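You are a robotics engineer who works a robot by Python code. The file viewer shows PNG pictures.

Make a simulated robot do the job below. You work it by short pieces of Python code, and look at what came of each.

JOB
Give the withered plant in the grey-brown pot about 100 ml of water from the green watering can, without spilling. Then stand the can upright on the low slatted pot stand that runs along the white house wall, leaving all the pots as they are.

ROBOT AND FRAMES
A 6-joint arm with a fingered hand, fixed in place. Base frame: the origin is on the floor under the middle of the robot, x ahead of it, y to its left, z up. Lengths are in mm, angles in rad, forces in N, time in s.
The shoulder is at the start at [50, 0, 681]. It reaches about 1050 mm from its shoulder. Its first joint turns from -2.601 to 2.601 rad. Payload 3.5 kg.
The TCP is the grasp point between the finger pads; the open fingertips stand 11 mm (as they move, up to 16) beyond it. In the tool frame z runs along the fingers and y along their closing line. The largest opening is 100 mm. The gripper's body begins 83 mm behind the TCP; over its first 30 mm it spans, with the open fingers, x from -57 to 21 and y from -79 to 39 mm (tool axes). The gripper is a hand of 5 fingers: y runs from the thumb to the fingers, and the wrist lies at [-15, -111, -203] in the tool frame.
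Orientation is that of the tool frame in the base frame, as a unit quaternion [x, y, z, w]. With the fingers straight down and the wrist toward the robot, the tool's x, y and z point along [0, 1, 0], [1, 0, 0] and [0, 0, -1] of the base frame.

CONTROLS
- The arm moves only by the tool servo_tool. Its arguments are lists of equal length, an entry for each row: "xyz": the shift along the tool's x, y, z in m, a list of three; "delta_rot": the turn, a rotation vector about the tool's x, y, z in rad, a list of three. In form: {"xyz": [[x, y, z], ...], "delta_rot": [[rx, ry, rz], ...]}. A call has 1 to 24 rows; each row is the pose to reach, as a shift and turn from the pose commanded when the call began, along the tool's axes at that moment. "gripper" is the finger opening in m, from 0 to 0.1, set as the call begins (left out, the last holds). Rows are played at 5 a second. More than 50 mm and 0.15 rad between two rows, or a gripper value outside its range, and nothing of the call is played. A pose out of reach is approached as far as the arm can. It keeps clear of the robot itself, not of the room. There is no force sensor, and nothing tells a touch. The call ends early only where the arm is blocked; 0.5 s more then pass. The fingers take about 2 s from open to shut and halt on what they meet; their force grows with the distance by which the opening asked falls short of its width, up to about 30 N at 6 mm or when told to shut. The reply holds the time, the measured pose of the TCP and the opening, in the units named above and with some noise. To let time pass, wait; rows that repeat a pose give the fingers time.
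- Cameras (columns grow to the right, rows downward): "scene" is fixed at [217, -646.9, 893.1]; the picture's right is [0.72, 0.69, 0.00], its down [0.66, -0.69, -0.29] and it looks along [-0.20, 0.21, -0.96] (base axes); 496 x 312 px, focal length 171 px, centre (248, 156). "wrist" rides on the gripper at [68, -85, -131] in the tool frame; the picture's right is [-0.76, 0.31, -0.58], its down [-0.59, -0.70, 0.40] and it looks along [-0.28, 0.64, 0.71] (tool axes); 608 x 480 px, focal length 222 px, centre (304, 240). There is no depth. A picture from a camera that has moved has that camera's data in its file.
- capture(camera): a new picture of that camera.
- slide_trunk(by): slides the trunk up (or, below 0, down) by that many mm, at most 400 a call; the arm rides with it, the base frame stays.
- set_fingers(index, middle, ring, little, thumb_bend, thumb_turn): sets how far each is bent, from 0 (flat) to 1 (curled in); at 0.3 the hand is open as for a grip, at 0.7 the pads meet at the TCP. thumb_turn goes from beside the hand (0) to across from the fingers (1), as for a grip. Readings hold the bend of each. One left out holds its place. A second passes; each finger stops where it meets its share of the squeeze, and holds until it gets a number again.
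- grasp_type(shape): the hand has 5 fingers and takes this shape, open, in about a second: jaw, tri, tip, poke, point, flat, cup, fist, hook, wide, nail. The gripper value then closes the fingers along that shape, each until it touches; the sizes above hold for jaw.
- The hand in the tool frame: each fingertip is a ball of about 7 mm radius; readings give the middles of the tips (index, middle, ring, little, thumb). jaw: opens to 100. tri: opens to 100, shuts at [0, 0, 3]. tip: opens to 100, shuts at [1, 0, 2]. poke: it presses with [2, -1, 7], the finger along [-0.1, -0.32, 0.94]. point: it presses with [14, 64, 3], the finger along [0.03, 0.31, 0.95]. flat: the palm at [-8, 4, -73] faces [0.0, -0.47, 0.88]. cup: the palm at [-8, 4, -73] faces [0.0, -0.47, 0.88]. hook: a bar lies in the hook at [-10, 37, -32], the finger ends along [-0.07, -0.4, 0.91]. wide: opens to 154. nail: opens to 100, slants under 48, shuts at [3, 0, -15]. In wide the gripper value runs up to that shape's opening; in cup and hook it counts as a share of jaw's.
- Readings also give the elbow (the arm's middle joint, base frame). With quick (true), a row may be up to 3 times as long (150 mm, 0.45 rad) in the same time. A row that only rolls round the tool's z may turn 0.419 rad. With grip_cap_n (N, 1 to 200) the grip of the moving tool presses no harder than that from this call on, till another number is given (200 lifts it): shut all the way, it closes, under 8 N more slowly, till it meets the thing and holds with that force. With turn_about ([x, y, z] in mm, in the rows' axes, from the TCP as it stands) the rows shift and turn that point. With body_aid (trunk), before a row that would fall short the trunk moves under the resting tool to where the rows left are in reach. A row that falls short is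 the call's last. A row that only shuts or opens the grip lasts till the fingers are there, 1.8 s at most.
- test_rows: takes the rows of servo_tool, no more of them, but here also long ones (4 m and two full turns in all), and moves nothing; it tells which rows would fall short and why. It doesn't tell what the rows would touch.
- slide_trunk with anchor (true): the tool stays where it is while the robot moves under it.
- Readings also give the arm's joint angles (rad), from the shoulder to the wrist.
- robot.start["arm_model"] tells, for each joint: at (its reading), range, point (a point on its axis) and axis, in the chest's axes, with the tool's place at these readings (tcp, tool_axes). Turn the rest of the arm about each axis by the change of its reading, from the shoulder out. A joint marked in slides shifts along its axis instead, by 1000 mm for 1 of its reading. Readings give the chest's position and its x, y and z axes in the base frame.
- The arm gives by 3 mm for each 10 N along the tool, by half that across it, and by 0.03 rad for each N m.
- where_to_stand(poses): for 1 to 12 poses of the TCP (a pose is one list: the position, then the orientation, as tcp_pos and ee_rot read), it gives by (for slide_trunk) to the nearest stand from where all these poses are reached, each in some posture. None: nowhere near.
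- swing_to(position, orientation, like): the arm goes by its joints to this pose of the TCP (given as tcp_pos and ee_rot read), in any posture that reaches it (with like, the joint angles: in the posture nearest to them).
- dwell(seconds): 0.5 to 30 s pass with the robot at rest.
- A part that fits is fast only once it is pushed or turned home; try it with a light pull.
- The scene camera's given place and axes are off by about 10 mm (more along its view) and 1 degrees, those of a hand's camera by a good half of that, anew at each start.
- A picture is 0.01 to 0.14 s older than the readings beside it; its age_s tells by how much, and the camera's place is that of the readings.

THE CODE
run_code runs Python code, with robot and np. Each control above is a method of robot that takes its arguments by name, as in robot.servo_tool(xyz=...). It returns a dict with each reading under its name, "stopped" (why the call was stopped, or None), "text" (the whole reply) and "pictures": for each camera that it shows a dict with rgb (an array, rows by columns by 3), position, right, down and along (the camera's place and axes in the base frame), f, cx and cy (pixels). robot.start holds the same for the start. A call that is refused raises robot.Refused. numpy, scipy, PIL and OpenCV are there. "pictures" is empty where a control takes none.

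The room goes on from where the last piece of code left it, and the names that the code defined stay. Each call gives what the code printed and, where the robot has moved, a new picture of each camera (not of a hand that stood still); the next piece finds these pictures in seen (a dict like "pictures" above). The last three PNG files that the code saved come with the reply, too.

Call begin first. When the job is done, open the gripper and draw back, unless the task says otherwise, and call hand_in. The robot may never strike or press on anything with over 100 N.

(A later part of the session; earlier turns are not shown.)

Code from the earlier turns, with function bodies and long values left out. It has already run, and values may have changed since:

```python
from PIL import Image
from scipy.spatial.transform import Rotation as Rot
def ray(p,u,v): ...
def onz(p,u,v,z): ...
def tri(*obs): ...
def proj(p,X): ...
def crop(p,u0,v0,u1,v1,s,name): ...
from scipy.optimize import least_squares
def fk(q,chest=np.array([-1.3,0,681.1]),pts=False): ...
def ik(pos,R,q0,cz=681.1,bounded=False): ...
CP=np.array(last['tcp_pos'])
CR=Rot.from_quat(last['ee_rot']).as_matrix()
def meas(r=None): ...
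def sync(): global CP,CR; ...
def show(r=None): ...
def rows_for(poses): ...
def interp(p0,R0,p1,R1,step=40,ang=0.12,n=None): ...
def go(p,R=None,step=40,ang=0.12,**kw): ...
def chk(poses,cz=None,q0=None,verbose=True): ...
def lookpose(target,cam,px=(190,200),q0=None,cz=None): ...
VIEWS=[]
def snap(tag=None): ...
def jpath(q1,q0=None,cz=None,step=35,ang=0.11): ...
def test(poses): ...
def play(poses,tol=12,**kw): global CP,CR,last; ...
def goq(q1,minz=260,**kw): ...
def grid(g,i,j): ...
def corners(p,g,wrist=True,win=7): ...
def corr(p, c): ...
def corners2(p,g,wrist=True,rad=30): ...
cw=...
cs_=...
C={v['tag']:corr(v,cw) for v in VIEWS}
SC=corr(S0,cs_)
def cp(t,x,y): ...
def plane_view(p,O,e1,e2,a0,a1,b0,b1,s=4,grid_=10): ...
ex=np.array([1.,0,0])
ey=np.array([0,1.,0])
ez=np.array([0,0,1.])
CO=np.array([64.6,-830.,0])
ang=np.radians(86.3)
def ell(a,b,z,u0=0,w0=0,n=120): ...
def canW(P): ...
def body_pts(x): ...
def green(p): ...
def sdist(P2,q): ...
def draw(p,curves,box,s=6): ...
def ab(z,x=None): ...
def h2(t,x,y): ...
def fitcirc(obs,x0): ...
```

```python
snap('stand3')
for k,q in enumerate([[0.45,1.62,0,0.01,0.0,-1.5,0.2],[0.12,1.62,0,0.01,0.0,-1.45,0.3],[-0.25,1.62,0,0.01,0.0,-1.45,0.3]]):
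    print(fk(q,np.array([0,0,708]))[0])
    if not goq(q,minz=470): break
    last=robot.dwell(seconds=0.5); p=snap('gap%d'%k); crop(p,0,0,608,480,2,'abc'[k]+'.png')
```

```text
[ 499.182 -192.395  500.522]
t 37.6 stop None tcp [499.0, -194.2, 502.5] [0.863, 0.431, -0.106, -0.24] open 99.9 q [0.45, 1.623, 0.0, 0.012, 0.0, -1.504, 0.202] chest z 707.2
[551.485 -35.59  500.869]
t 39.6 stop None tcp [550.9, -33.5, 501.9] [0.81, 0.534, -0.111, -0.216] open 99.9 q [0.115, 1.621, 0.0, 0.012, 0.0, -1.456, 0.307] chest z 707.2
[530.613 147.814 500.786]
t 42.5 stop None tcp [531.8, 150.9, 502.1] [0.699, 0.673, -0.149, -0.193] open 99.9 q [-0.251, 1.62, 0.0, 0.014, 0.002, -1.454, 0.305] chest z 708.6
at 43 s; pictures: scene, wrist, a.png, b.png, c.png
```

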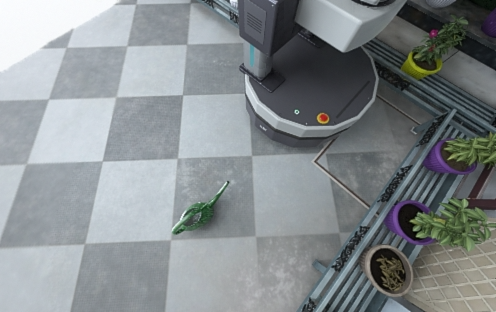

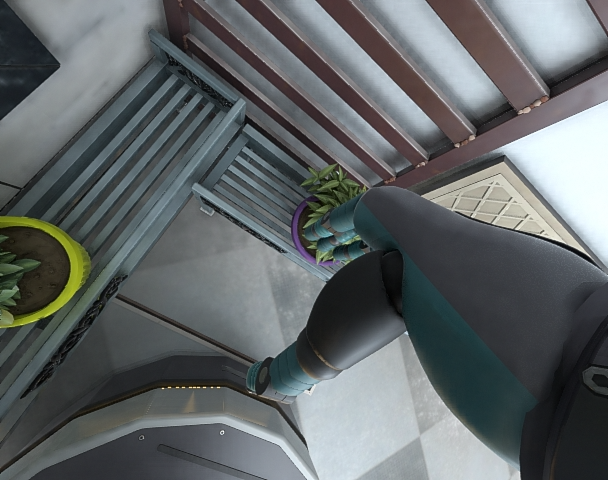

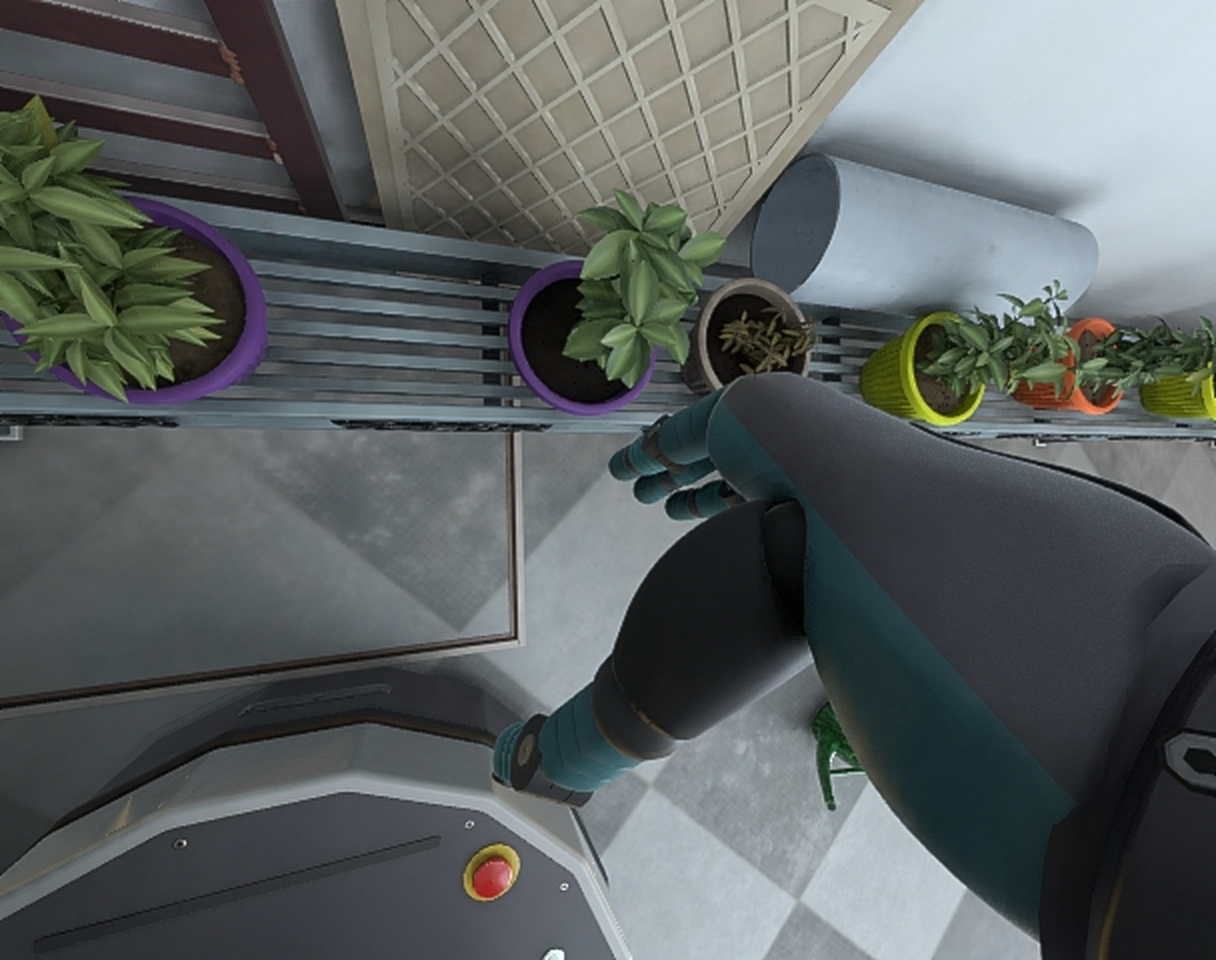

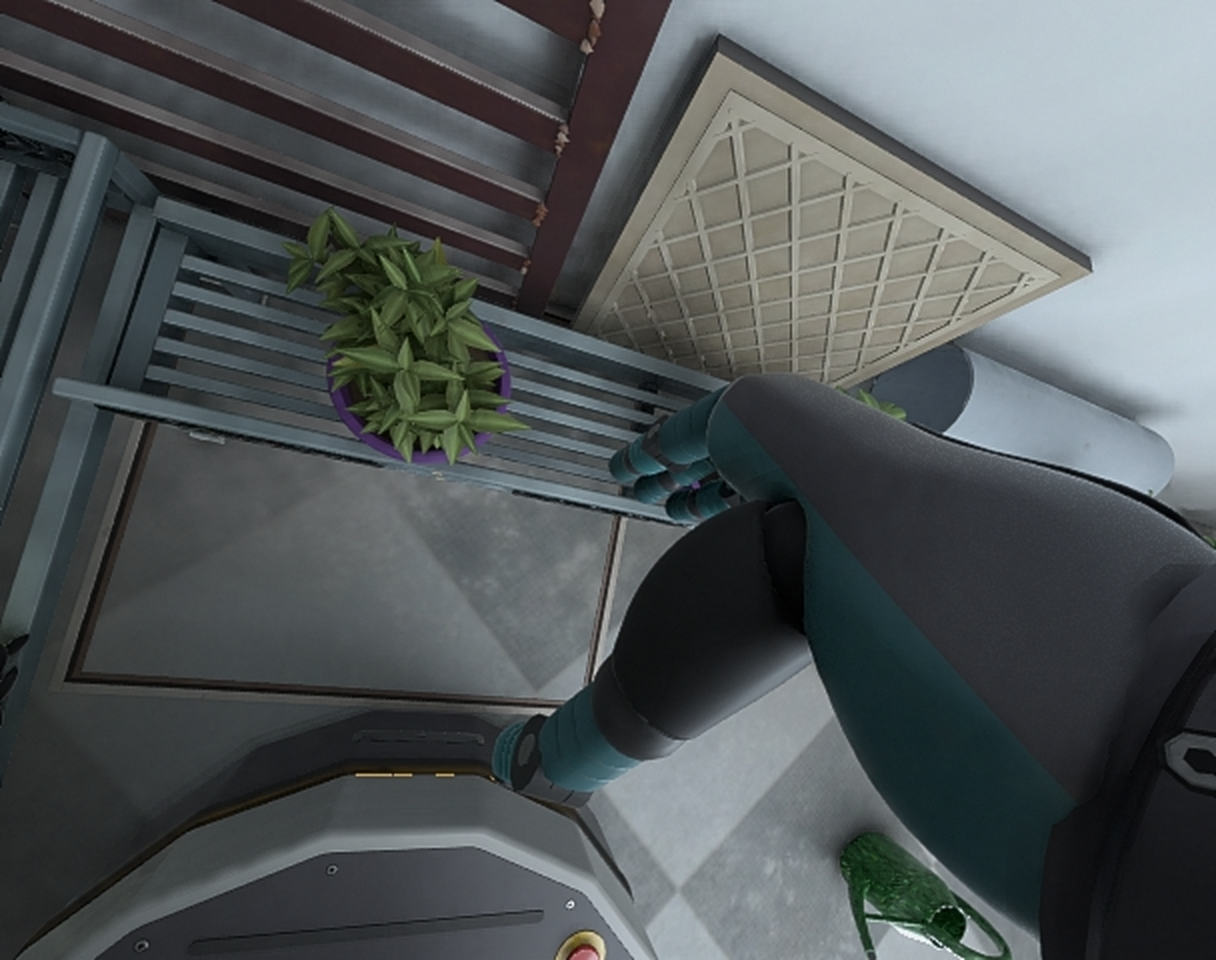

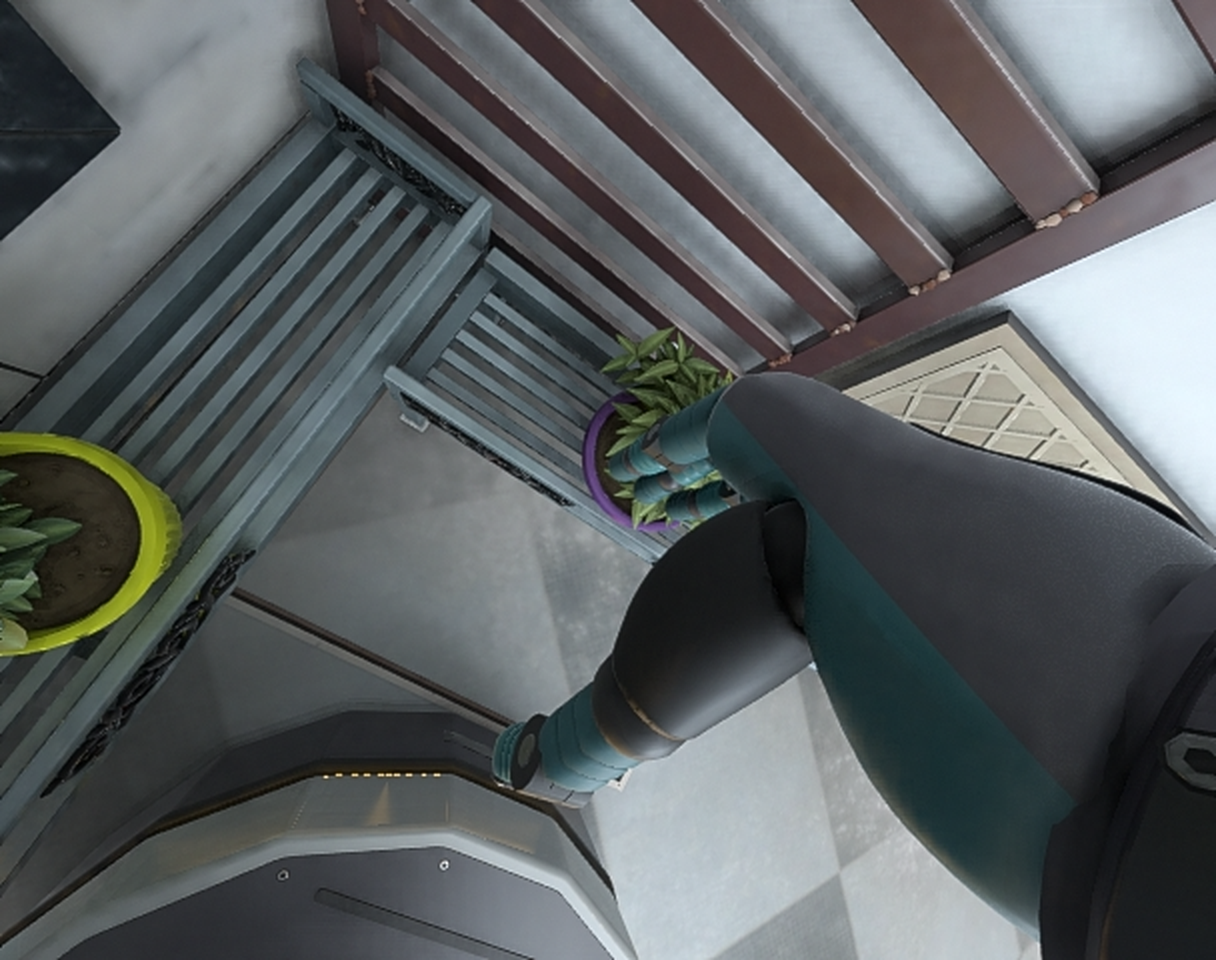

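```python
C={v['tag']:corr(v,cw) for v in VIEWS}
print('purple1',fitcirc([h2('gap0',510,335),h2('gap0',575,261),h2('gap0',595,414),h2('gap0',535,392),h2('gap0',648,385),h2('stand2',140,523),h2('stand2',258,625),h2('stand2',145,725),h2('stand2',50,556),h2('stand1',237,630),h2('stand1',175,715),h2('stand1',180,542)],[672,-272,250,80]))
print('purple2',fitcirc([h2('gap0',266,320),h2('gap0',150,199),h2('gap0',170,403),h2('gap0',235,245),h2('gap1',329,375),h2('gap1',420,464),h2('gap1',511,385),h2('gap1',350,432),h2('gap2',582,455),h2('gap2',600,508),h2('gap2',610,402)],[672,80,250,80]))
print('rail end',tri(h2('gap1',57,380),h2('gap2',388,367)))
print('back end',tri(h2('gap1',158,197),h2('gap2',494,248)))
print('slat end',tri(h2('gap1',186,256),h2('gap2',490,292)))
print('other rail',tri(h2('gap1',108,140),h2('gap2',490,200)))
print('trellis',tri(h2('gap1',720,55),h2('gap2',1005,325)))
print('ladder',tri(h2('gap1',541,213),h2('gap2',843,327),h2('gap0',232,65)))
Image.fromarray(plane_view(C['gap0'],np.array([0,0,144.]),ey,-ex,-500,400,-900,-540,s=2)).save('a.png')
Image.fromarray(plane_view(C['gap1'],np.array([0,0,144.]),ey,-ex,-500,400,-900,-540,s=2)).save('b.png')
Image.fromarray(np.vstack([plane_view(C[t],np.array([675,0,0.]),-ey,ez,-400,900,100,650,s=1.4) for t in ('start','top')])).save('c.png')
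print(C['gap0']['position'],C['gap1']['position'])
```

```text
purple1 (array([ 672.165, -270.14 ,  242.492,   75.316]), array([-0.3, -0.9, -0.2,  0.7,  0.7, -0.4,  0.1, -0.9,  1.9,  0.7, -0. , -1.6]))
purple2 (array([670.478,  67.849, 243.501,  75.064]), array([ 0.3,  0.7, -0.5,  0.1, -0.4, -0.2, -0.9,  0.7,  0.5,  0.6, -1.1]))
rail end (array([605.679, 326.168, 202.795]), [0.7, 0.7])
back end (array([788.749, 325.934, 165.369]), [0.7, 0.7])
slat end (array([751.168, 305.381, 146.656]), [0.3, 0.3])
other rail (array([810.003, 348.498, 197.233]), [1.2, 1.2])
trellis (array([883.011, -77.689, 425.516]), [0.6, 0.6])
ladder (array([826.377,  -0.746, 318.257]), [16.6, 36.4, 23.7])
[ 535.136 -144.887  660.624] [567.549  21.948 661.432]
at 43 s; pictures: a.png, b.png, c.png
```

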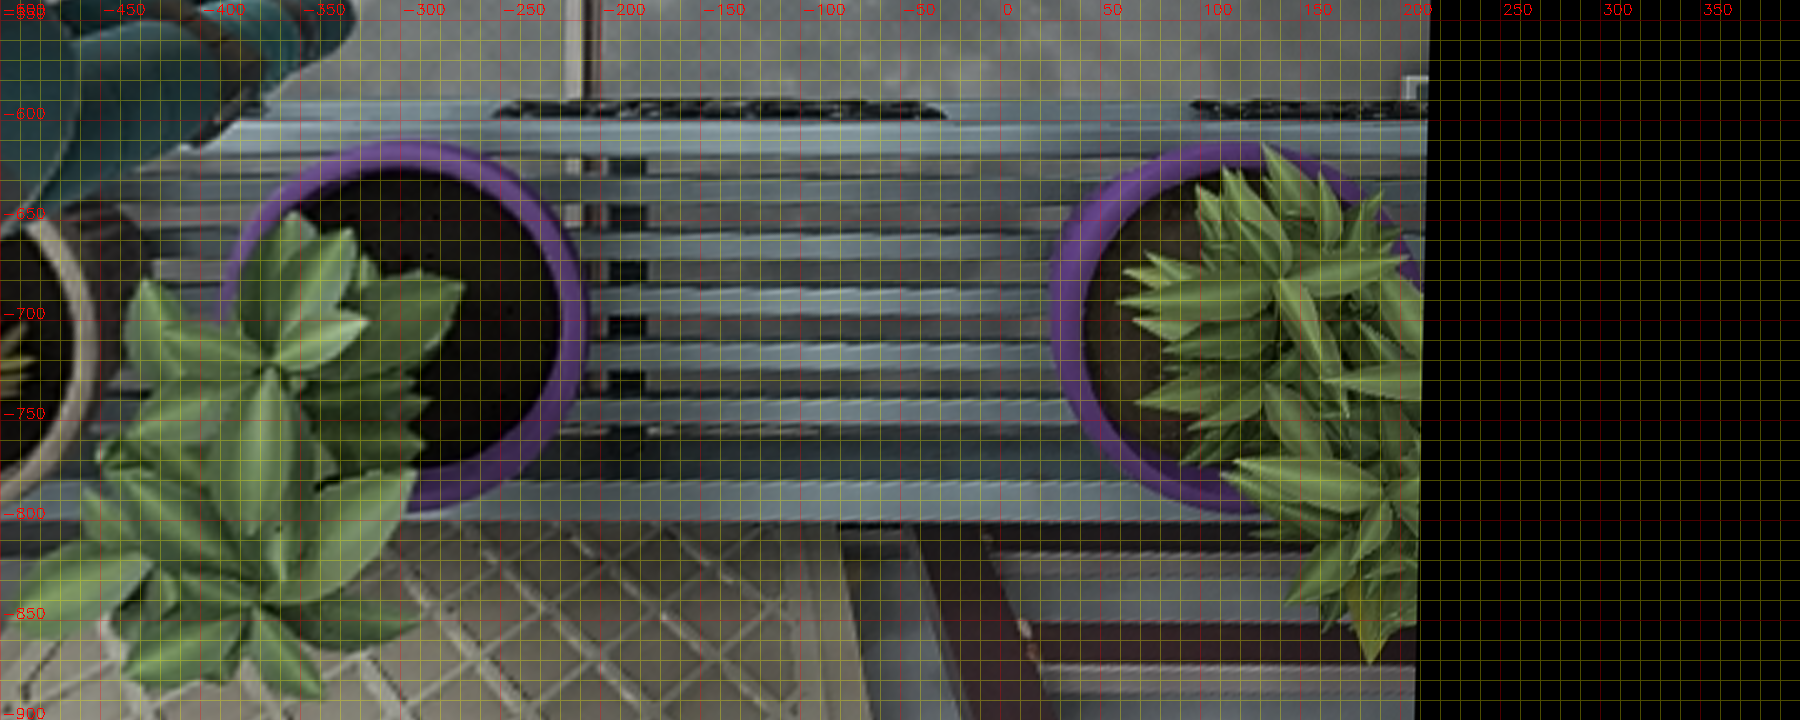

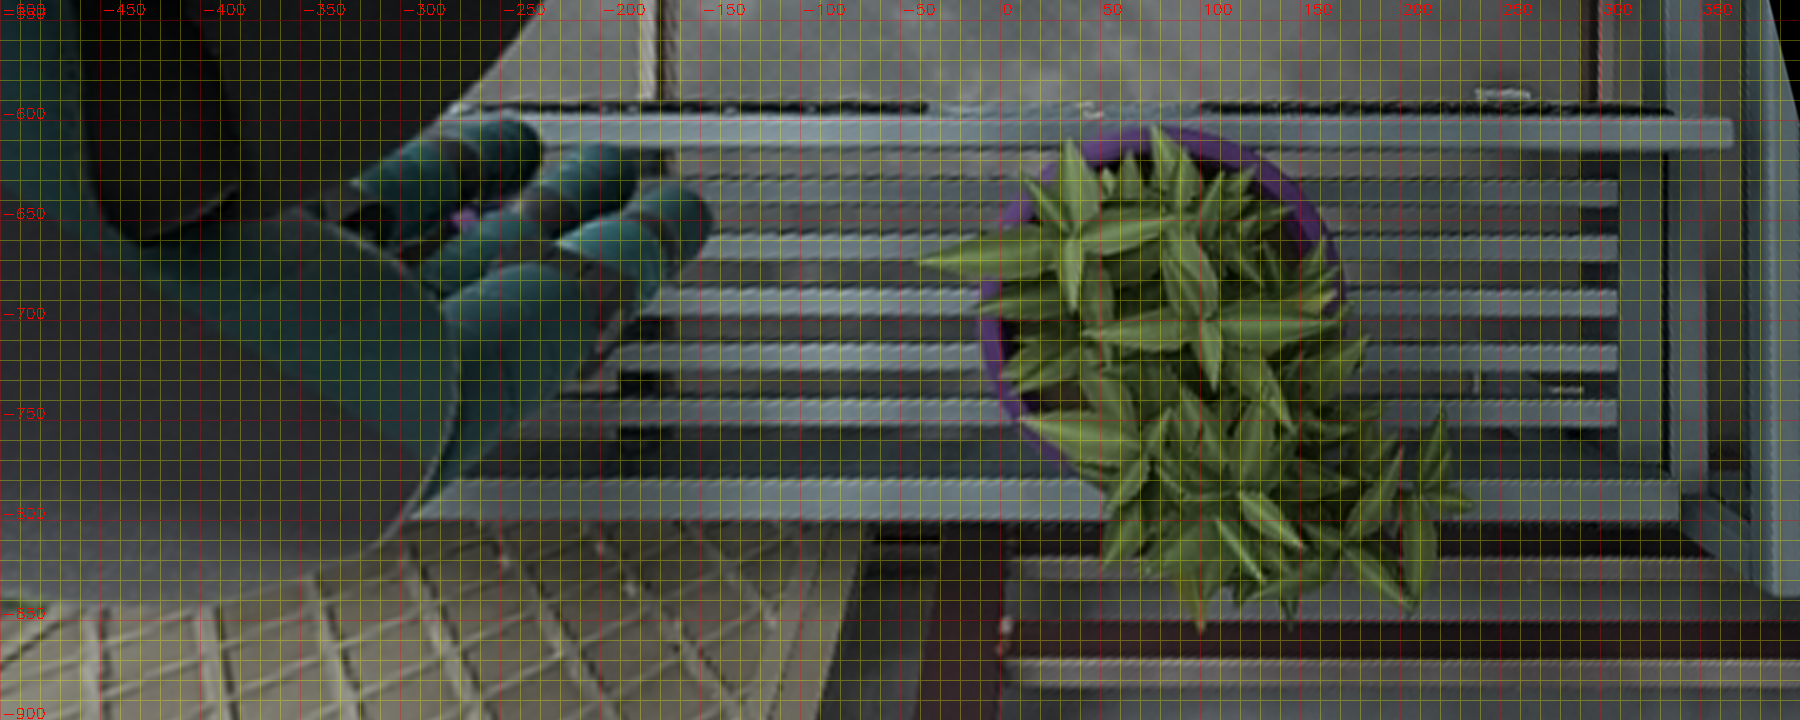

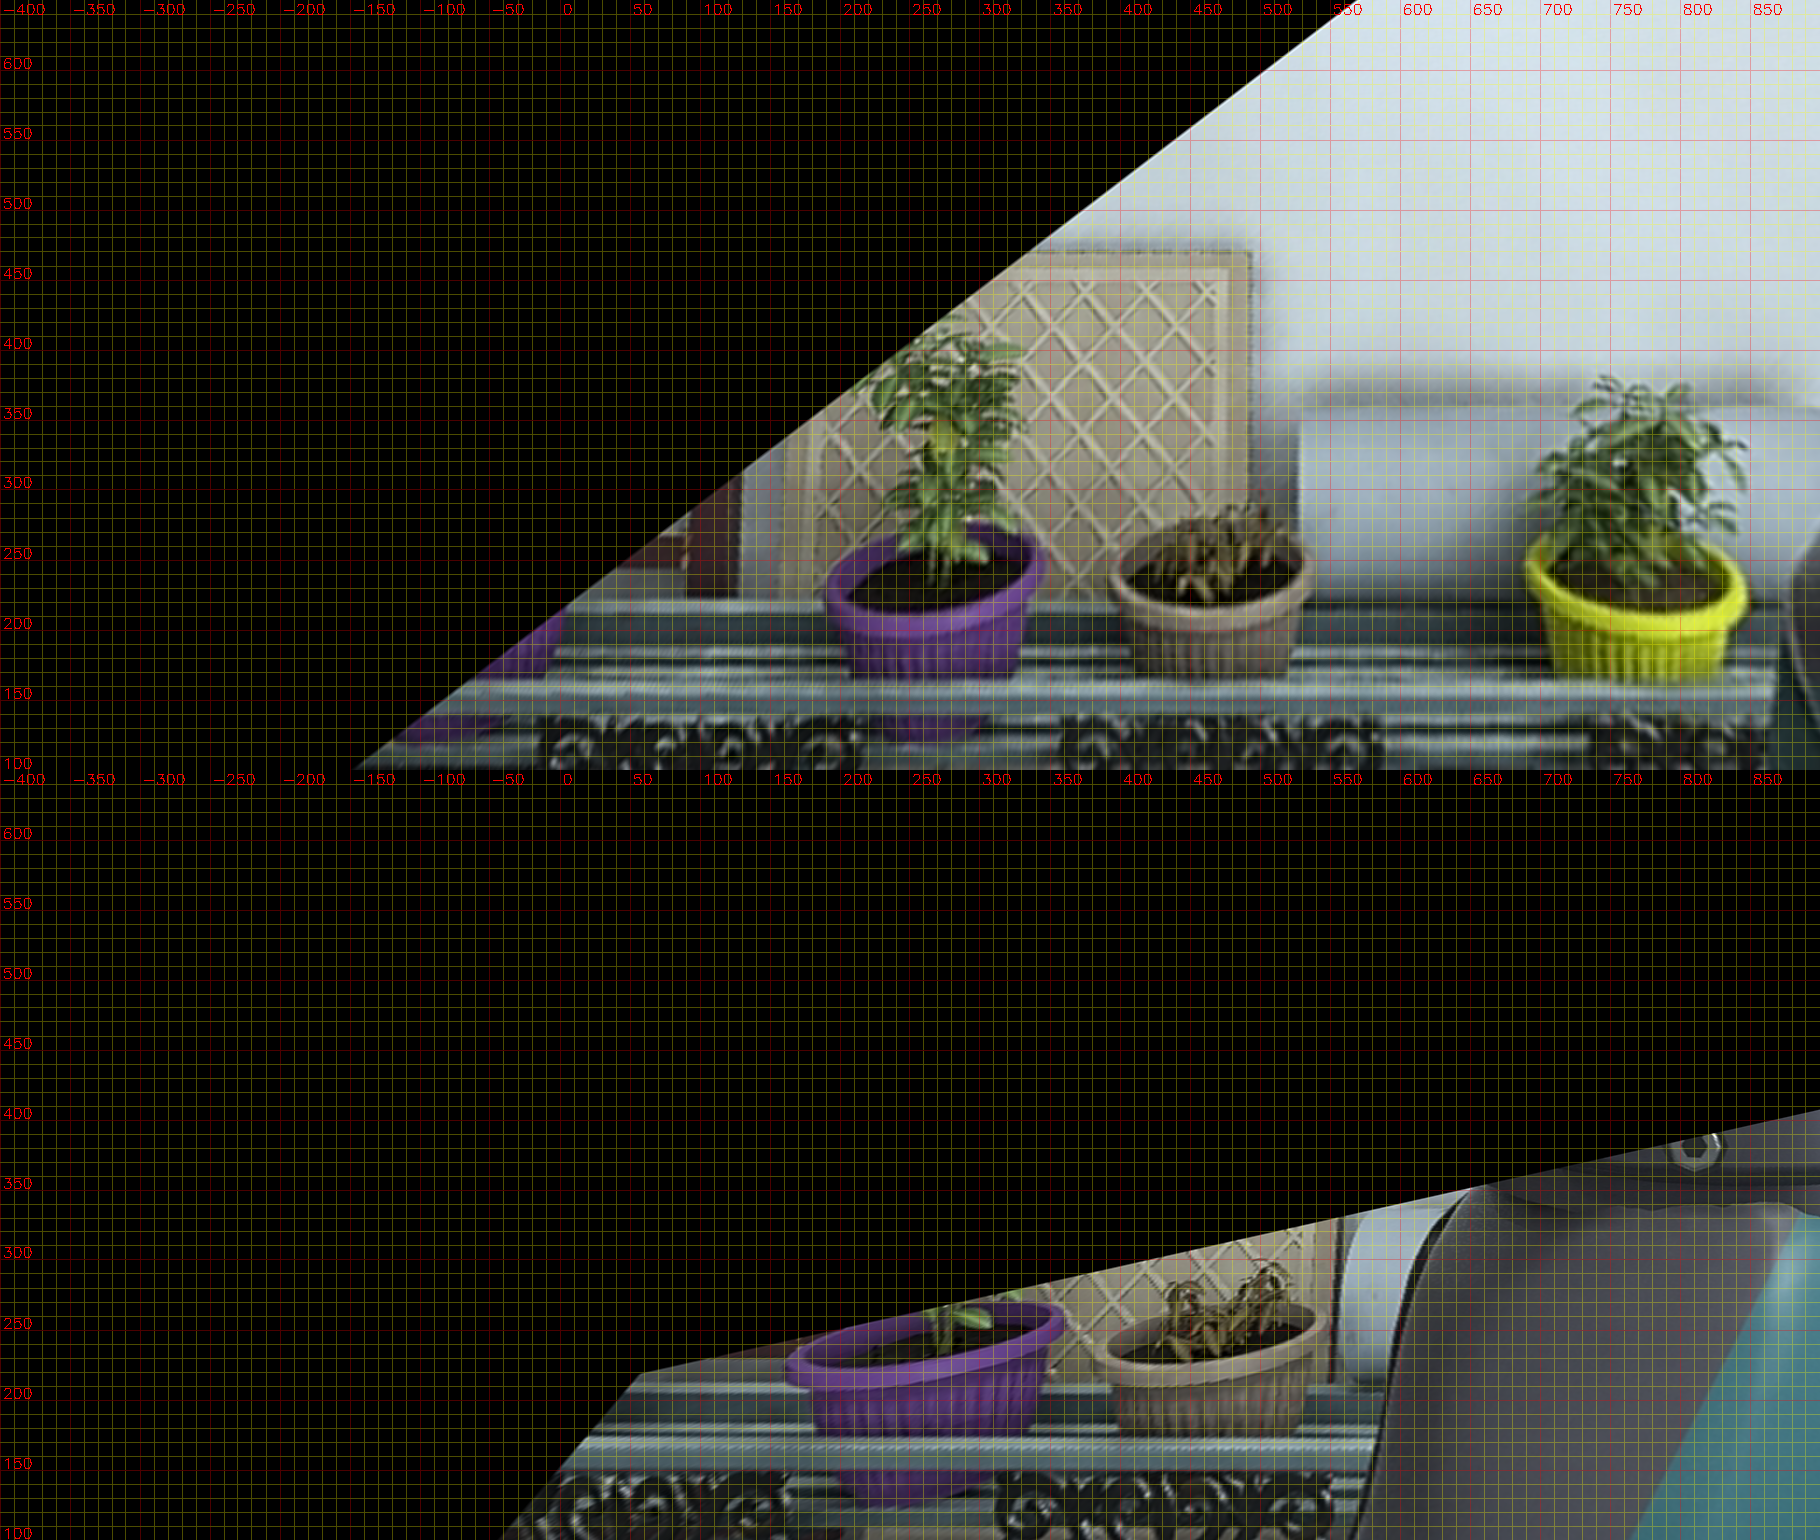

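```python
goq([0.6,1.62,0,0.02,0.0,-1.45,0.3],minz=470)
goq([1.5,1.5,0,0.1,0.0,-1.0,0.0],minz=440)
last=robot.grasp_type(shape='hook');print(last['bend'],last['fingertips'],last['opening'])
s=robot.capture(camera='scene')['pictures']['scene'];w=robot.capture(camera='wrist')['pictures']['wrist']
Image.fromarray(w['rgb']).save('a.png')
for gq in (0.07,0.04,0.02,0.0):
    play([(CP,CR)]*3,gripper=gq);print(gq,last['bend'],last['fingertips'],last['opening'])
```

```text
t 46.7 stop None tcp [483.1, -269.3, 501.1] [0.914, 0.325, -0.056, -0.236] open 99.9 q [0.602, 1.618, 0.0, 0.019, 0.002, -1.452, 0.302] chest z 707.3
t 51.1 stop None tcp [110.6, -652.3, 448.9] [0.997, 0.033, -0.003, -0.075] open 99.9 q [1.496, 1.501, 0.0, 0.096, -0.009, -1.005, 0.01] chest z 707.4
[0.47, 0.39, 0.42, 0.54, 0.7, 0.16] [[8.5, 42.7, -9.2], [-10.5, 47.1, -3.2], [-29.0, 43.9, -7.6], [-47.9, 33.5, -22.3], [47.9, 48.7, -38.8]] 40.4
0.07 [0.7, 0.61, 0.66, 0.73, 0.74, 0.13] [[8.1, 23.7, -14.2], [-10.1, 25.2, -6.3], [-27.8, 19.9, -13.7], [-46.3, 12.7, -27.1], [49.3, 47.7, -39.6]] 28.1
0.04 [0.79, 0.76, 0.78, 0.81, 0.7, 0.13] [[6.7, 8.0, -21.1], [-9.7, 8.6, -16.0], [-27.3, 4.9, -22.1], [-44.1, 1.4, -32.9], [48.2, 47.4, -40.2]] 16.2
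0.02 [0.87, 0.85, 0.85, 0.86, 0.75, 0.13] [[6.8, -1.1, -30.3], [-9.5, -1.1, -26.9], [-26.4, -3.9, -30.5], [-42.7, -4.1, -38.4], [43.5, 51.2, -40.9]] 8.6
0.0 [0.99, 0.98, 0.96, 0.94, 0.78, 0.13] [[6.5, -11.1, -46.8], [-9.7, -12.9, -45.1], [-26.5, -14.1, -46.8], [-42.4, -11.4, -49.6], [38.0, 52.3, -42.0]] 0.2
at 58 s; pictures: scene, wrist, a.png
```

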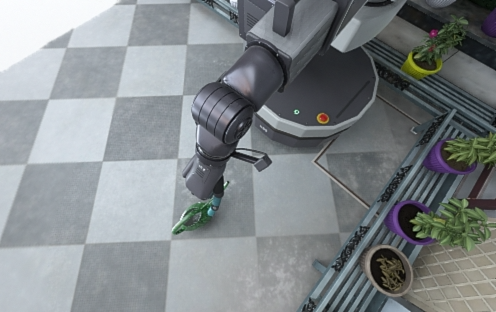

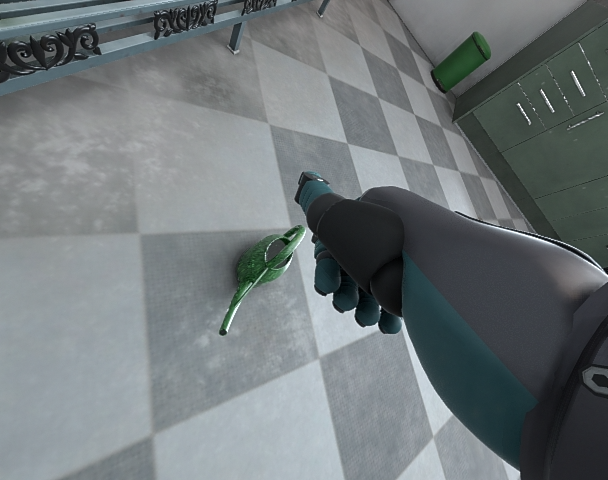

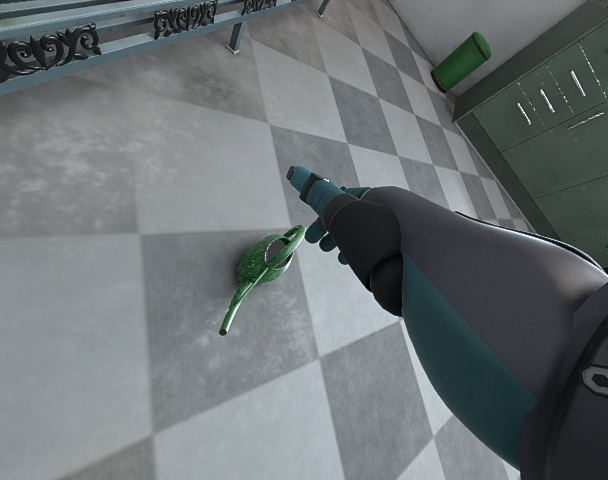

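```python
tx=SC['along'].copy(); h=np.array([0.55,-0.83,0]);h-=tx*(h@tx);h/=np.linalg.norm(h)   # h: hand roll axis (0,.6,.8)
n=np.cross(tx,h)  # = (0,-.8,.6)
Rp=np.array([tx,0.6*h-0.8*n,0.8*h+0.6*n]).T;print(np.linalg.det(Rp))
pp=SC['position']+SC['along']*210-Rp@np.array([-10,15,-60.])
q,e=ik(pp,Rp,[1.5,1.5,0,0.1,0.0,-0.6,1.5],707);print(pp,q,e)
q2,e=ik(pp,Rp,[1.5,1.5,0,0.1,1.5,-0.6,0],707);print(q2,e)
```

```text
1.0000000000000004
[ 144.122 -655.867  669.914] [ 1.559  1.66   0.    -0.021  0.961 -0.672  3.645] 1.5638060825446266e-15
[ 1.559  1.66   0.    -0.021  0.961 -0.672  3.645] 7.734970369263891e-11
at 58 s; pictures: none, as the robot has not moved
```

```python
pp=pp+np.array([5,-35,0.])
q,e=ik(pp,Rp,[1.5,1.66,0,0.02,0.96-np.pi,0.67,0.5],707);print(q,e)
q,e=ik(pp,Rp,[1.5,1.66,0,0.02,0.96,-0.67,-2.6],707);print(q,e)
ok=goq([1.55,1.6,0,0.05,0.5,-0.7,-1.3],minz=440) and goq(q,minz=440)
ims=[]
def handview(s):
    p,R=meas();return plane_view(corr(s,cs_),p+R@[-20,0,0],R[:,1],-R[:,2],-100,110,-40,170,s=3)
if ok:
    ims.append(handview(robot.capture(camera='scene')['pictures']['scene']))
    play([(CP,CR)]*3,gripper=0.04);ims.append(handview(robot.capture(camera='scene')['pictures']['scene']))
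    play([(CP,CR)]*3,gripper=0.1);ims.append(handview(robot.capture(camera='scene')['pictures']['scene']));print(last['bend'],last['fingertips'])
    Image.fromarray(np.hstack(ims)).save('a.png')
```

```text
[ 1.549  1.653  0.     0.014 -2.182  0.661  0.504] 8.607870507942637e-13
[ 1.55   1.653  0.     0.014  0.96  -0.661 -2.638] 3.934017625959346e-12
t 60.9 stop None tcp [118.7, -692.8, 570.8] [0.863, 0.409, -0.212, 0.209] open 0.0 q [1.546, 1.602, 0.0, 0.051, 0.489, -0.702, -1.288] chest z 707.5
t 63.6 stop None tcp [148.8, -691.6, 669.9] [0.514, 0.581, -0.51, 0.372] open 0.0 q [1.545, 1.656, 0.0, 0.014, 0.941, -0.654, -2.62] chest z 707.5
[0.49, 0.42, 0.47, 0.58, 0.73, 0.13] [[8.8, 40.1, -9.6], [-9.7, 43.9, -4.4], [-27.9, 38.9, -8.6], [-48.2, 29.2, -23.5], [48.8, 47.6, -38.5]]
at 66 s; pictures: scene, wrist, a.png
```

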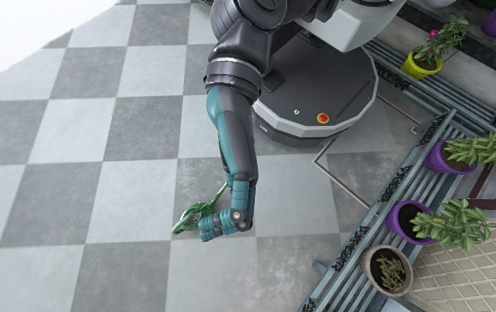

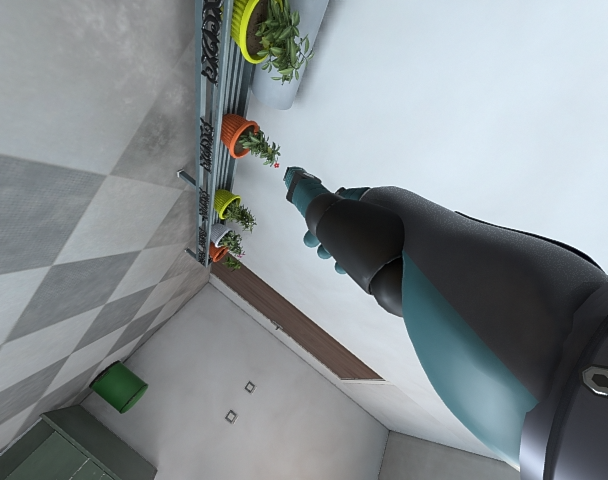

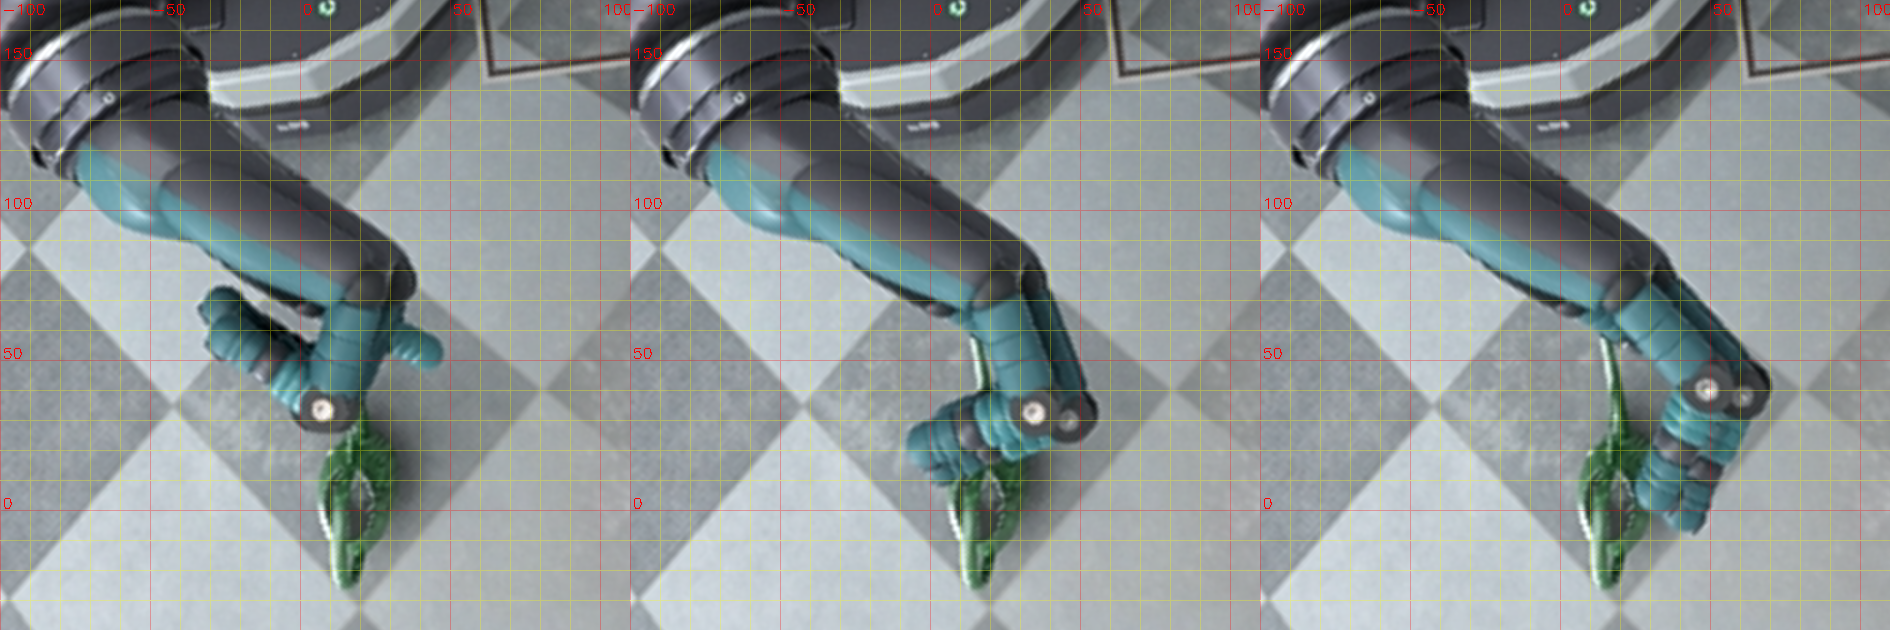

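```python
HUZ=np.array([(42,130),(39,145),(33,164),(20,184),(0,194.5),(-20,197),(-40,193),(-60,182),(-78,162),(-90,137),(-96,105),(-96,75),(-88,42),(-72,22)],float)
from scipy.interpolate import CubicSpline
_s=np.r_[0,np.cumsum(np.linalg.norm(np.diff(HUZ,axis=0),axis=1))];HS=CubicSpline(_s,HUZ);HL=_s[-1]
SP=np.array([(68,35,17),(100,50,15),(125,71,12),(150,100,9.5),(178,137,8),(206,174,7)],float)
def can_cloud():
    P=[]
    for z in np.arange(0,136,8.):
        a,b=ab(z);P.append(ell(a,b,z,n=48))
    t=np.linspace(0,2*np.pi,12,endpoint=False)
    for s in np.arange(0,HL,6):
        c=HS(s);d=HS(s,1);n=np.array([d[1],-d[0]]);P.append(np.c_[c[0]+6*np.cos(t)*n[0],10*np.sin(t),c[1]+6*np.cos(t)*n[1]])
    for k in range(len(SP)-1):
        d=SP[k+1,:2]-SP[k,:2];d/=np.linalg.norm(d)
        for f in np.linspace(0,1,6):
            c=SP[k]*(1-f)+SP[k+1]*f;P.append(np.c_[c[0]-c[2]*np.cos(t)*d[1],c[2]*np.sin(t),c[1]+c[2]*np.cos(t)*d[0]])
    P.append(np.c_[np.linspace(46,150,20),np.zeros(20),np.linspace(127,113,20)])
    return np.vstack(P)
CL=can_cloud()
def Rz(a): return Rot.from_rotvec([0,0,a]).as_matrix()
def Ry(a): return Rot.from_rotvec([0,a,0]).as_matrix()
def Rx(a): return Rot.from_rotvec([a,0,0]).as_matrix()
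def grip_in_can(u,lean,rho,ht=(-19,4,-58)):
    ss=np.linspace(0,170,1000);c=HS(ss);k=np.argmin(abs(c[:,0]-u));c=c[k]
    R=Ry(np.radians(lean))@Rx(np.radians(-rho))@np.diag([1,-1,-1.])
    return np.array([c[0],0,c[1]])-R@np.array(ht,float),R
def tool_for(cpos,cR,G): return np.array(cpos)+cR@G[0],cR@G[1]
for u,lean,rho in((2,20,0),(2,25,0),(2,20,-10),(5,25,10)):
    p,R=tool_for(CO,Rz(ang),grip_in_can(u,lean,rho))
    print(u,lean,rho,p,ik(p,R,[1.6,1.4,0,.3,0,-1.3,-1.5],510)[0],p+R@[-15,-111,-203])
print('ladder',tri(h2('gap1',562,140),h2('gap2',843,327)),tri(h2('gap1',541,213),h2('gap2',780,360)),tri(h2('gap1',590,32),h2('gap2',930,282)),tri(h2('gap1',541,213),h2('gap0',232,65)),tri(h2('gap1',524,265),h2('gap0',274,150)))
print('trellis low',tri(h2('gap1',573,326),h2('gap0',386,224)))
```

```text
2 20 0 [  60.607 -829.756  132.904] [ 1.696  1.339  0.     0.315  0.742 -1.158 -1.995] [ -46.59  -767.373  328.792]
2 25 0 [  60.265 -835.054  133.309] [ 1.697  1.33   0.     0.305  0.779 -1.089 -2.07 ] [ -45.845 -755.844  323.629]
2 20 -10 [  50.652 -828.572  134.385] [ 1.662  1.358  0.     0.304  0.55  -1.091 -1.874] [ -19.328 -763.047  345.487]
5 25 10 [  70.582 -832.528  132.398] [ 1.727  1.306  0.     0.318  0.952 -1.188 -2.179] [ -69.632 -760.582  302.454]
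ladder (array([854.518,   3.339, 341.228]), [0.1, 0.1]) (array([847.325,   3.184, 259.868]), [1.0, 1.0]) (array([857.12 ,   5.511, 422.25 ]), [1.2, 1.2]) (array([846.088,   3.601, 261.198]), [1.2, 1.2]) (array([841.591,   5.388, 175.422]), [0.2, 0.2])
trellis low (array([830.533, -75.988,  93.474]), [1.2, 1.2])
at 66 s; pictures: none, as the robot has not moved
```

```python
POTS=[(672,-270,75.5),(670.5,68,75.5),(678,-465,73),(671.5,-763,75.5)]
def clear(P,detail=False):
    x,y,z=P.T;d={}
    def box(x0,x1,z1): return np.hypot(np.maximum(np.maximum(x0-x,x-x1),0),np.maximum(z-z1,0)).min()
    d['front']=box(594,613,203);d['back']=box(770,792,166)
    for k,(px,py,r) in enumerate(POTS):
        rr=np.hypot(x-px,y-py);d['pot%d'%k]=np.hypot(np.maximum(rr-r,0),np.maximum(z-247,0)).min()
    for k,(px,py,r,h) in enumerate([(672,-270,68,420),(680,72,80,400),(672,-765,80,390)]):
        m=z>247
        if m.any(): d['plant%d'%k]=np.hypot(np.maximum(np.hypot(x-px,y-py)[m]-r,0),np.maximum(z[m]-h,0)).min()
    d['ladder']=np.hypot(np.maximum(828+(z-175)*0.07-x,0),np.maximum(-45-y,0)).min()
    d['trellis']=np.maximum(825+(z-93)*0.158-x,0).min()
    return {k:round(float(v)) for k,v in d.items()} if detail else min(d.values())
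for yaw in list(range(30,70,5))+[-45,-55,125,135,-125,-135]:
    P0=CL@Rz(np.radians(yaw)).T;best=max((clear(P0+[x,y,145]),x,y) for x in range(676,712,3) for y in range(-150,-60,5))
    print(yaw,best,clear(P0+[best[1],best[2],145],True))
```

```text
30 (np.float64(0.0), 709, -65) {'front': 8, 'back': 0, 'pot0': 73, 'pot1': 11, 'pot2': 270, 'pot3': 565, 'plant0': 86, 'plant1': 15, 'plant2': 564, 'ladder': 0, 'trellis': 0}
35 (np.float64(0.0), 709, -65) {'front': 12, 'back': 0, 'pot0': 71, 'pot1': 10, 'pot2': 266, 'pot3': 559, 'plant0': 78, 'plant1': 14, 'plant2': 557, 'ladder': 0, 'trellis': 0}
40 (np.float64(0.0), 709, -65) {'front': 16, 'back': 0, 'pot0': 63, 'pot1': 9, 'pot2': 259, 'pot3': 553, 'plant0': 71, 'plant1': 13, 'plant2': 551, 'ladder': 0, 'trellis': 0}
45 (np.float64(0.0), 709, -65) {'front': 21, 'back': 0, 'pot0': 56, 'pot1': 7, 'pot2': 252, 'pot3': 547, 'plant0': 64, 'plant1': 11, 'plant2': 544, 'ladder': 0, 'trellis': 0}
50 (np.float64(8.080041007269642), 691, -75) {'front': 9, 'back': 17, 'pot0': 44, 'pot1': 9, 'pot2': 238, 'pot3': 532, 'plant0': 52, 'plant1': 15, 'plant2': 530, 'ladder': 8, 'trellis': 31}
55 (np.float64(16.549635981522215), 694, -85) {'front': 18, 'back': 17, 'pot0': 27, 'pot1': 17, 'pot2': 222, 'pot3': 517, 'plant0': 35, 'plant1': 17, 'plant2': 514, 'ladder': 19, 'trellis': 42}
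60 (np.float64(11.488372319842242), 700, -90) {'front': 30, 'back': 13, 'pot0': 15, 'pot1': 16, 'pot2': 212, 'pot3': 507, 'plant0': 23, 'plant1': 11, 'plant2': 505, 'ladder': 28, 'trellis': 51}
65 (np.float64(5.395612698725586), 709, -85) {'front': 40, 'back': 5, 'pot0': 15, 'pot1': 11, 'pot2': 213, 'pot3': 508, 'plant0': 23, 'plant1': 6, 'plant2': 506, 'ladder': 35, 'trellis': 58}
-45 (np.float64(9.401045360488464), 697, -85) {'front': 10, 'back': 9, 'pot0': 52, 'pot1': 10, 'pot2': 214, 'pot3': 482, 'plant0': 68, 'plant1': 13, 'plant2': 474, 'ladder': 80, 'trellis': 11}
-55 (np.float64(16.549635981522215), 694, -110) {'front': 18, 'back': 17, 'pot0': 21, 'pot1': 20, 'pot2': 162, 'pot3': 428, 'plant0': 37, 'plant1': 22, 'plant2': 420, 'ladder': 96, 'trellis': 42}
125 (np.float64(6.888950652853413), 703, -130) {'front': 11, 'back': 8, 'pot0': 7, 'pot1': 7, 'pot2': 187, 'pot3': 477, 'plant0': 24, 'plant1': 9, 'plant2': 475, 'ladder': 99, 'trellis': 71}
135 (np.float64(0.4446897046649383), 706, -95) {'front': 0, 'back': 1, 'pot0': 45, 'pot1': 4, 'pot2': 235, 'pot3': 524, 'plant0': 61, 'plant1': 12, 'plant2': 522, 'ladder': 76, 'trellis': 62}
-125 (np.float64(7.582244820144236), 700, -75) {'front': 8, 'back': 11, 'pot0': 8, 'pot1': 10, 'pot2': 176, 'pot3': 451, 'plant0': 13, 'plant1': 12, 'plant2': 443, 'ladder': 67, 'trellis': 74}
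-135 (np.float64(0.4446897046649383), 706, -65) {'front': 0, 'back': 1, 'pot0': 37, 'pot1': 6, 'pot2': 212, 'pot3': 486, 'plant0': 44, 'plant1': 10, 'plant2': 479, 'ladder': 49, 'trellis': 62}
at 66 s; pictures: none, as the robot has not moved
```

```python
print(last['trunk travel left (down, up)'])
last=robot.slide_trunk(by=-195);sync();show()
G1=lambda ht: grip_in_can(2,22,0,ht)
p1,R1=tool_for(CO,Rz(ang),G1((-19,8,-44)))
pre=p1-R1[:,2]*110
q,e=ik(pre,R1,[1.7,1.4,0,.3,0.7,-1.3,-2.0],last['chest position'][2]);print(pre,q,e)
goq(q,minz=240)
go(pre,R1);last=robot.dwell(seconds=0.5)
p=snap('pre1');pc=corr(p,cw)
Image.fromarray(draw(pc,[(canW(CL),(255,0,0))],(0,0,608,480),2)).save('a.png')
```

```text
[-206.0, 504.0]
t 69.5 stop None tcp [149.4, -692.1, 475.3] [0.514, 0.581, -0.509, 0.372] open 39.5 q [1.545, 1.648, 0.0, 0.014, 0.951, -0.649, -2.632] chest z 516.0
[  59.476 -785.267  247.981] [ 1.706  1.467  0.     0.247  0.721 -1.234 -1.936] 3.125166728872571e-10
t 71.7 stop None tcp [58.7, -786.2, 247.7] [0.716, 0.672, -0.139, 0.129] open 39.5 q [1.705, 1.468, 0.0, 0.246, 0.716, -1.234, -1.936] chest z 516.0
t 72.0 stop None tcp [58.8, -786.3, 247.9] [0.717, 0.671, -0.14, 0.13] open 39.5 q [1.705, 1.468, 0.0, 0.246, 0.716, -1.232, -1.936] chest z 516.0
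at 73 s; pictures: scene, wrist, a.png
```

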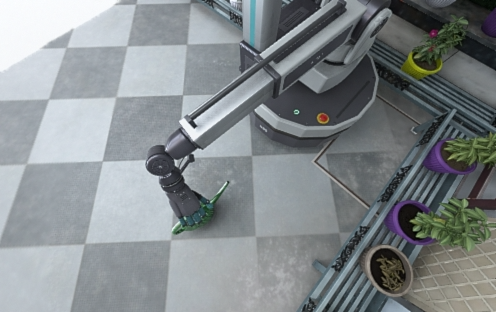

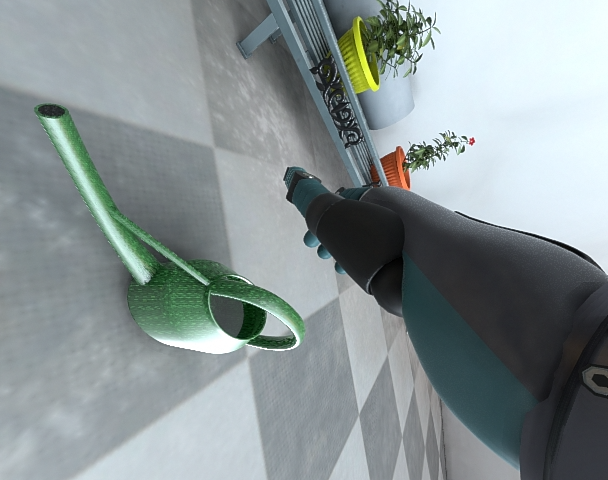

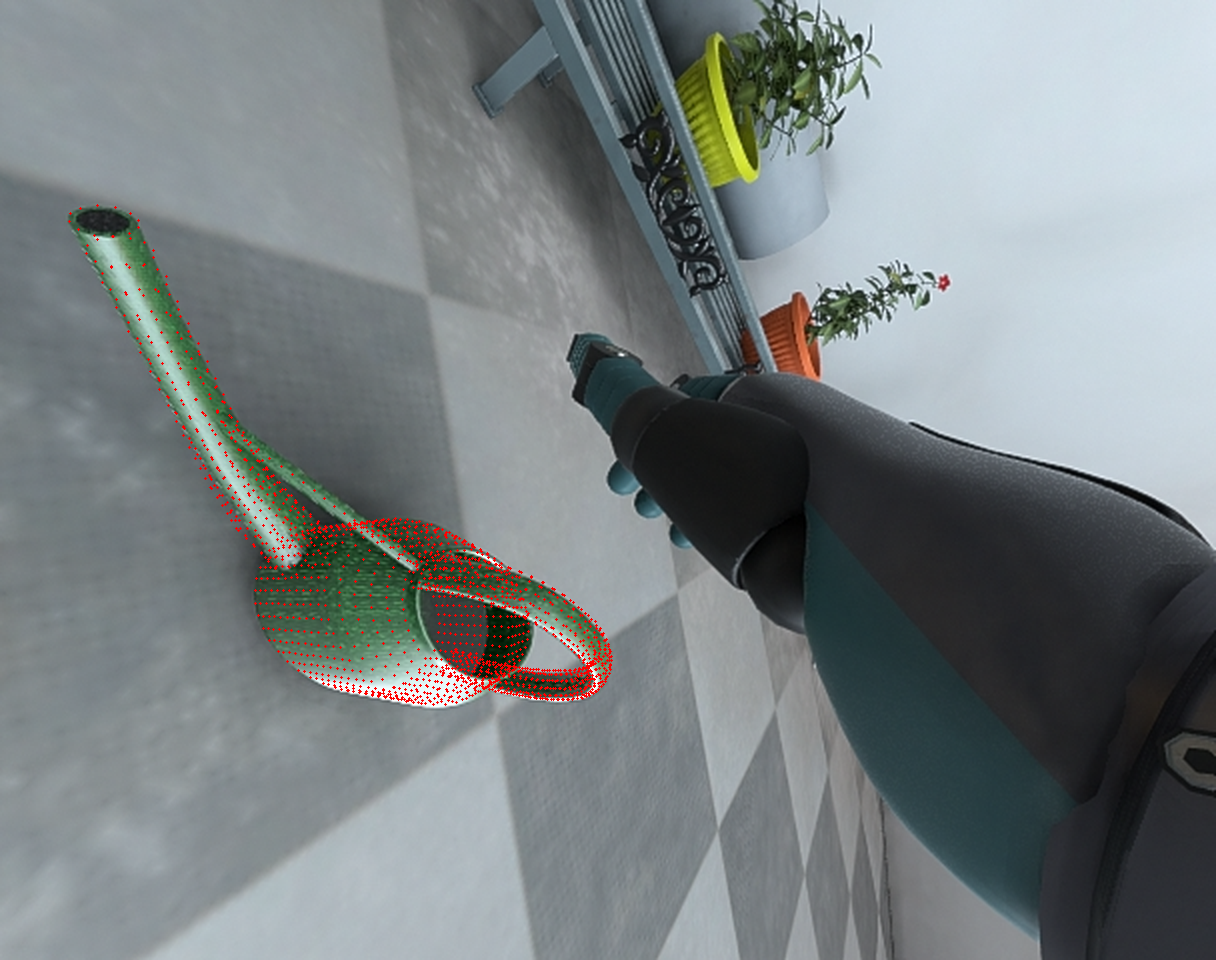

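```python
ps=interp(CP,CR,p1,R1,step=15);print(test(ps))
play(ps+[ps[-1]]);show();print(p1,last['fingertips'])
def look(tag,cloud=None,name='a.png'):
    p=snap(tag);pc=corr(p,cw);C[tag]=pc
    Image.fromarray(draw(pc,[] if cloud is None else [(cloud,(255,0,0))],(0,0,608,480),2)).save(name);return pc
pc=look('g1a',canW(CL[::3]))
```

```text
every row is in reach
fingertips at the last pose, as now bent (base frame): [[97.0, -818.0, 152.0], [99.0, -838.0, 153.0], [93.0, -853.0, 164.0], [83.0, -865.0, 185.0], [107.0, -770.0, 164.0]]
t 74.7 stop None tcp [55.7, -828.5, 145.5] [0.715, 0.673, -0.139, 0.129] open 39.5 q [1.703, 1.344, 0.0, 0.305, 0.749, -1.138, -2.025] chest z 516.0
[  56.817 -826.387  145.991] [[8.8, 40.1, -9.6], [-9.7, 43.9, -4.4], [-27.9, 38.9, -8.6], [-48.2, 29.2, -23.5], [48.8, 47.6, -38.5]]
at 75 s; pictures: scene, wrist, a.png
```

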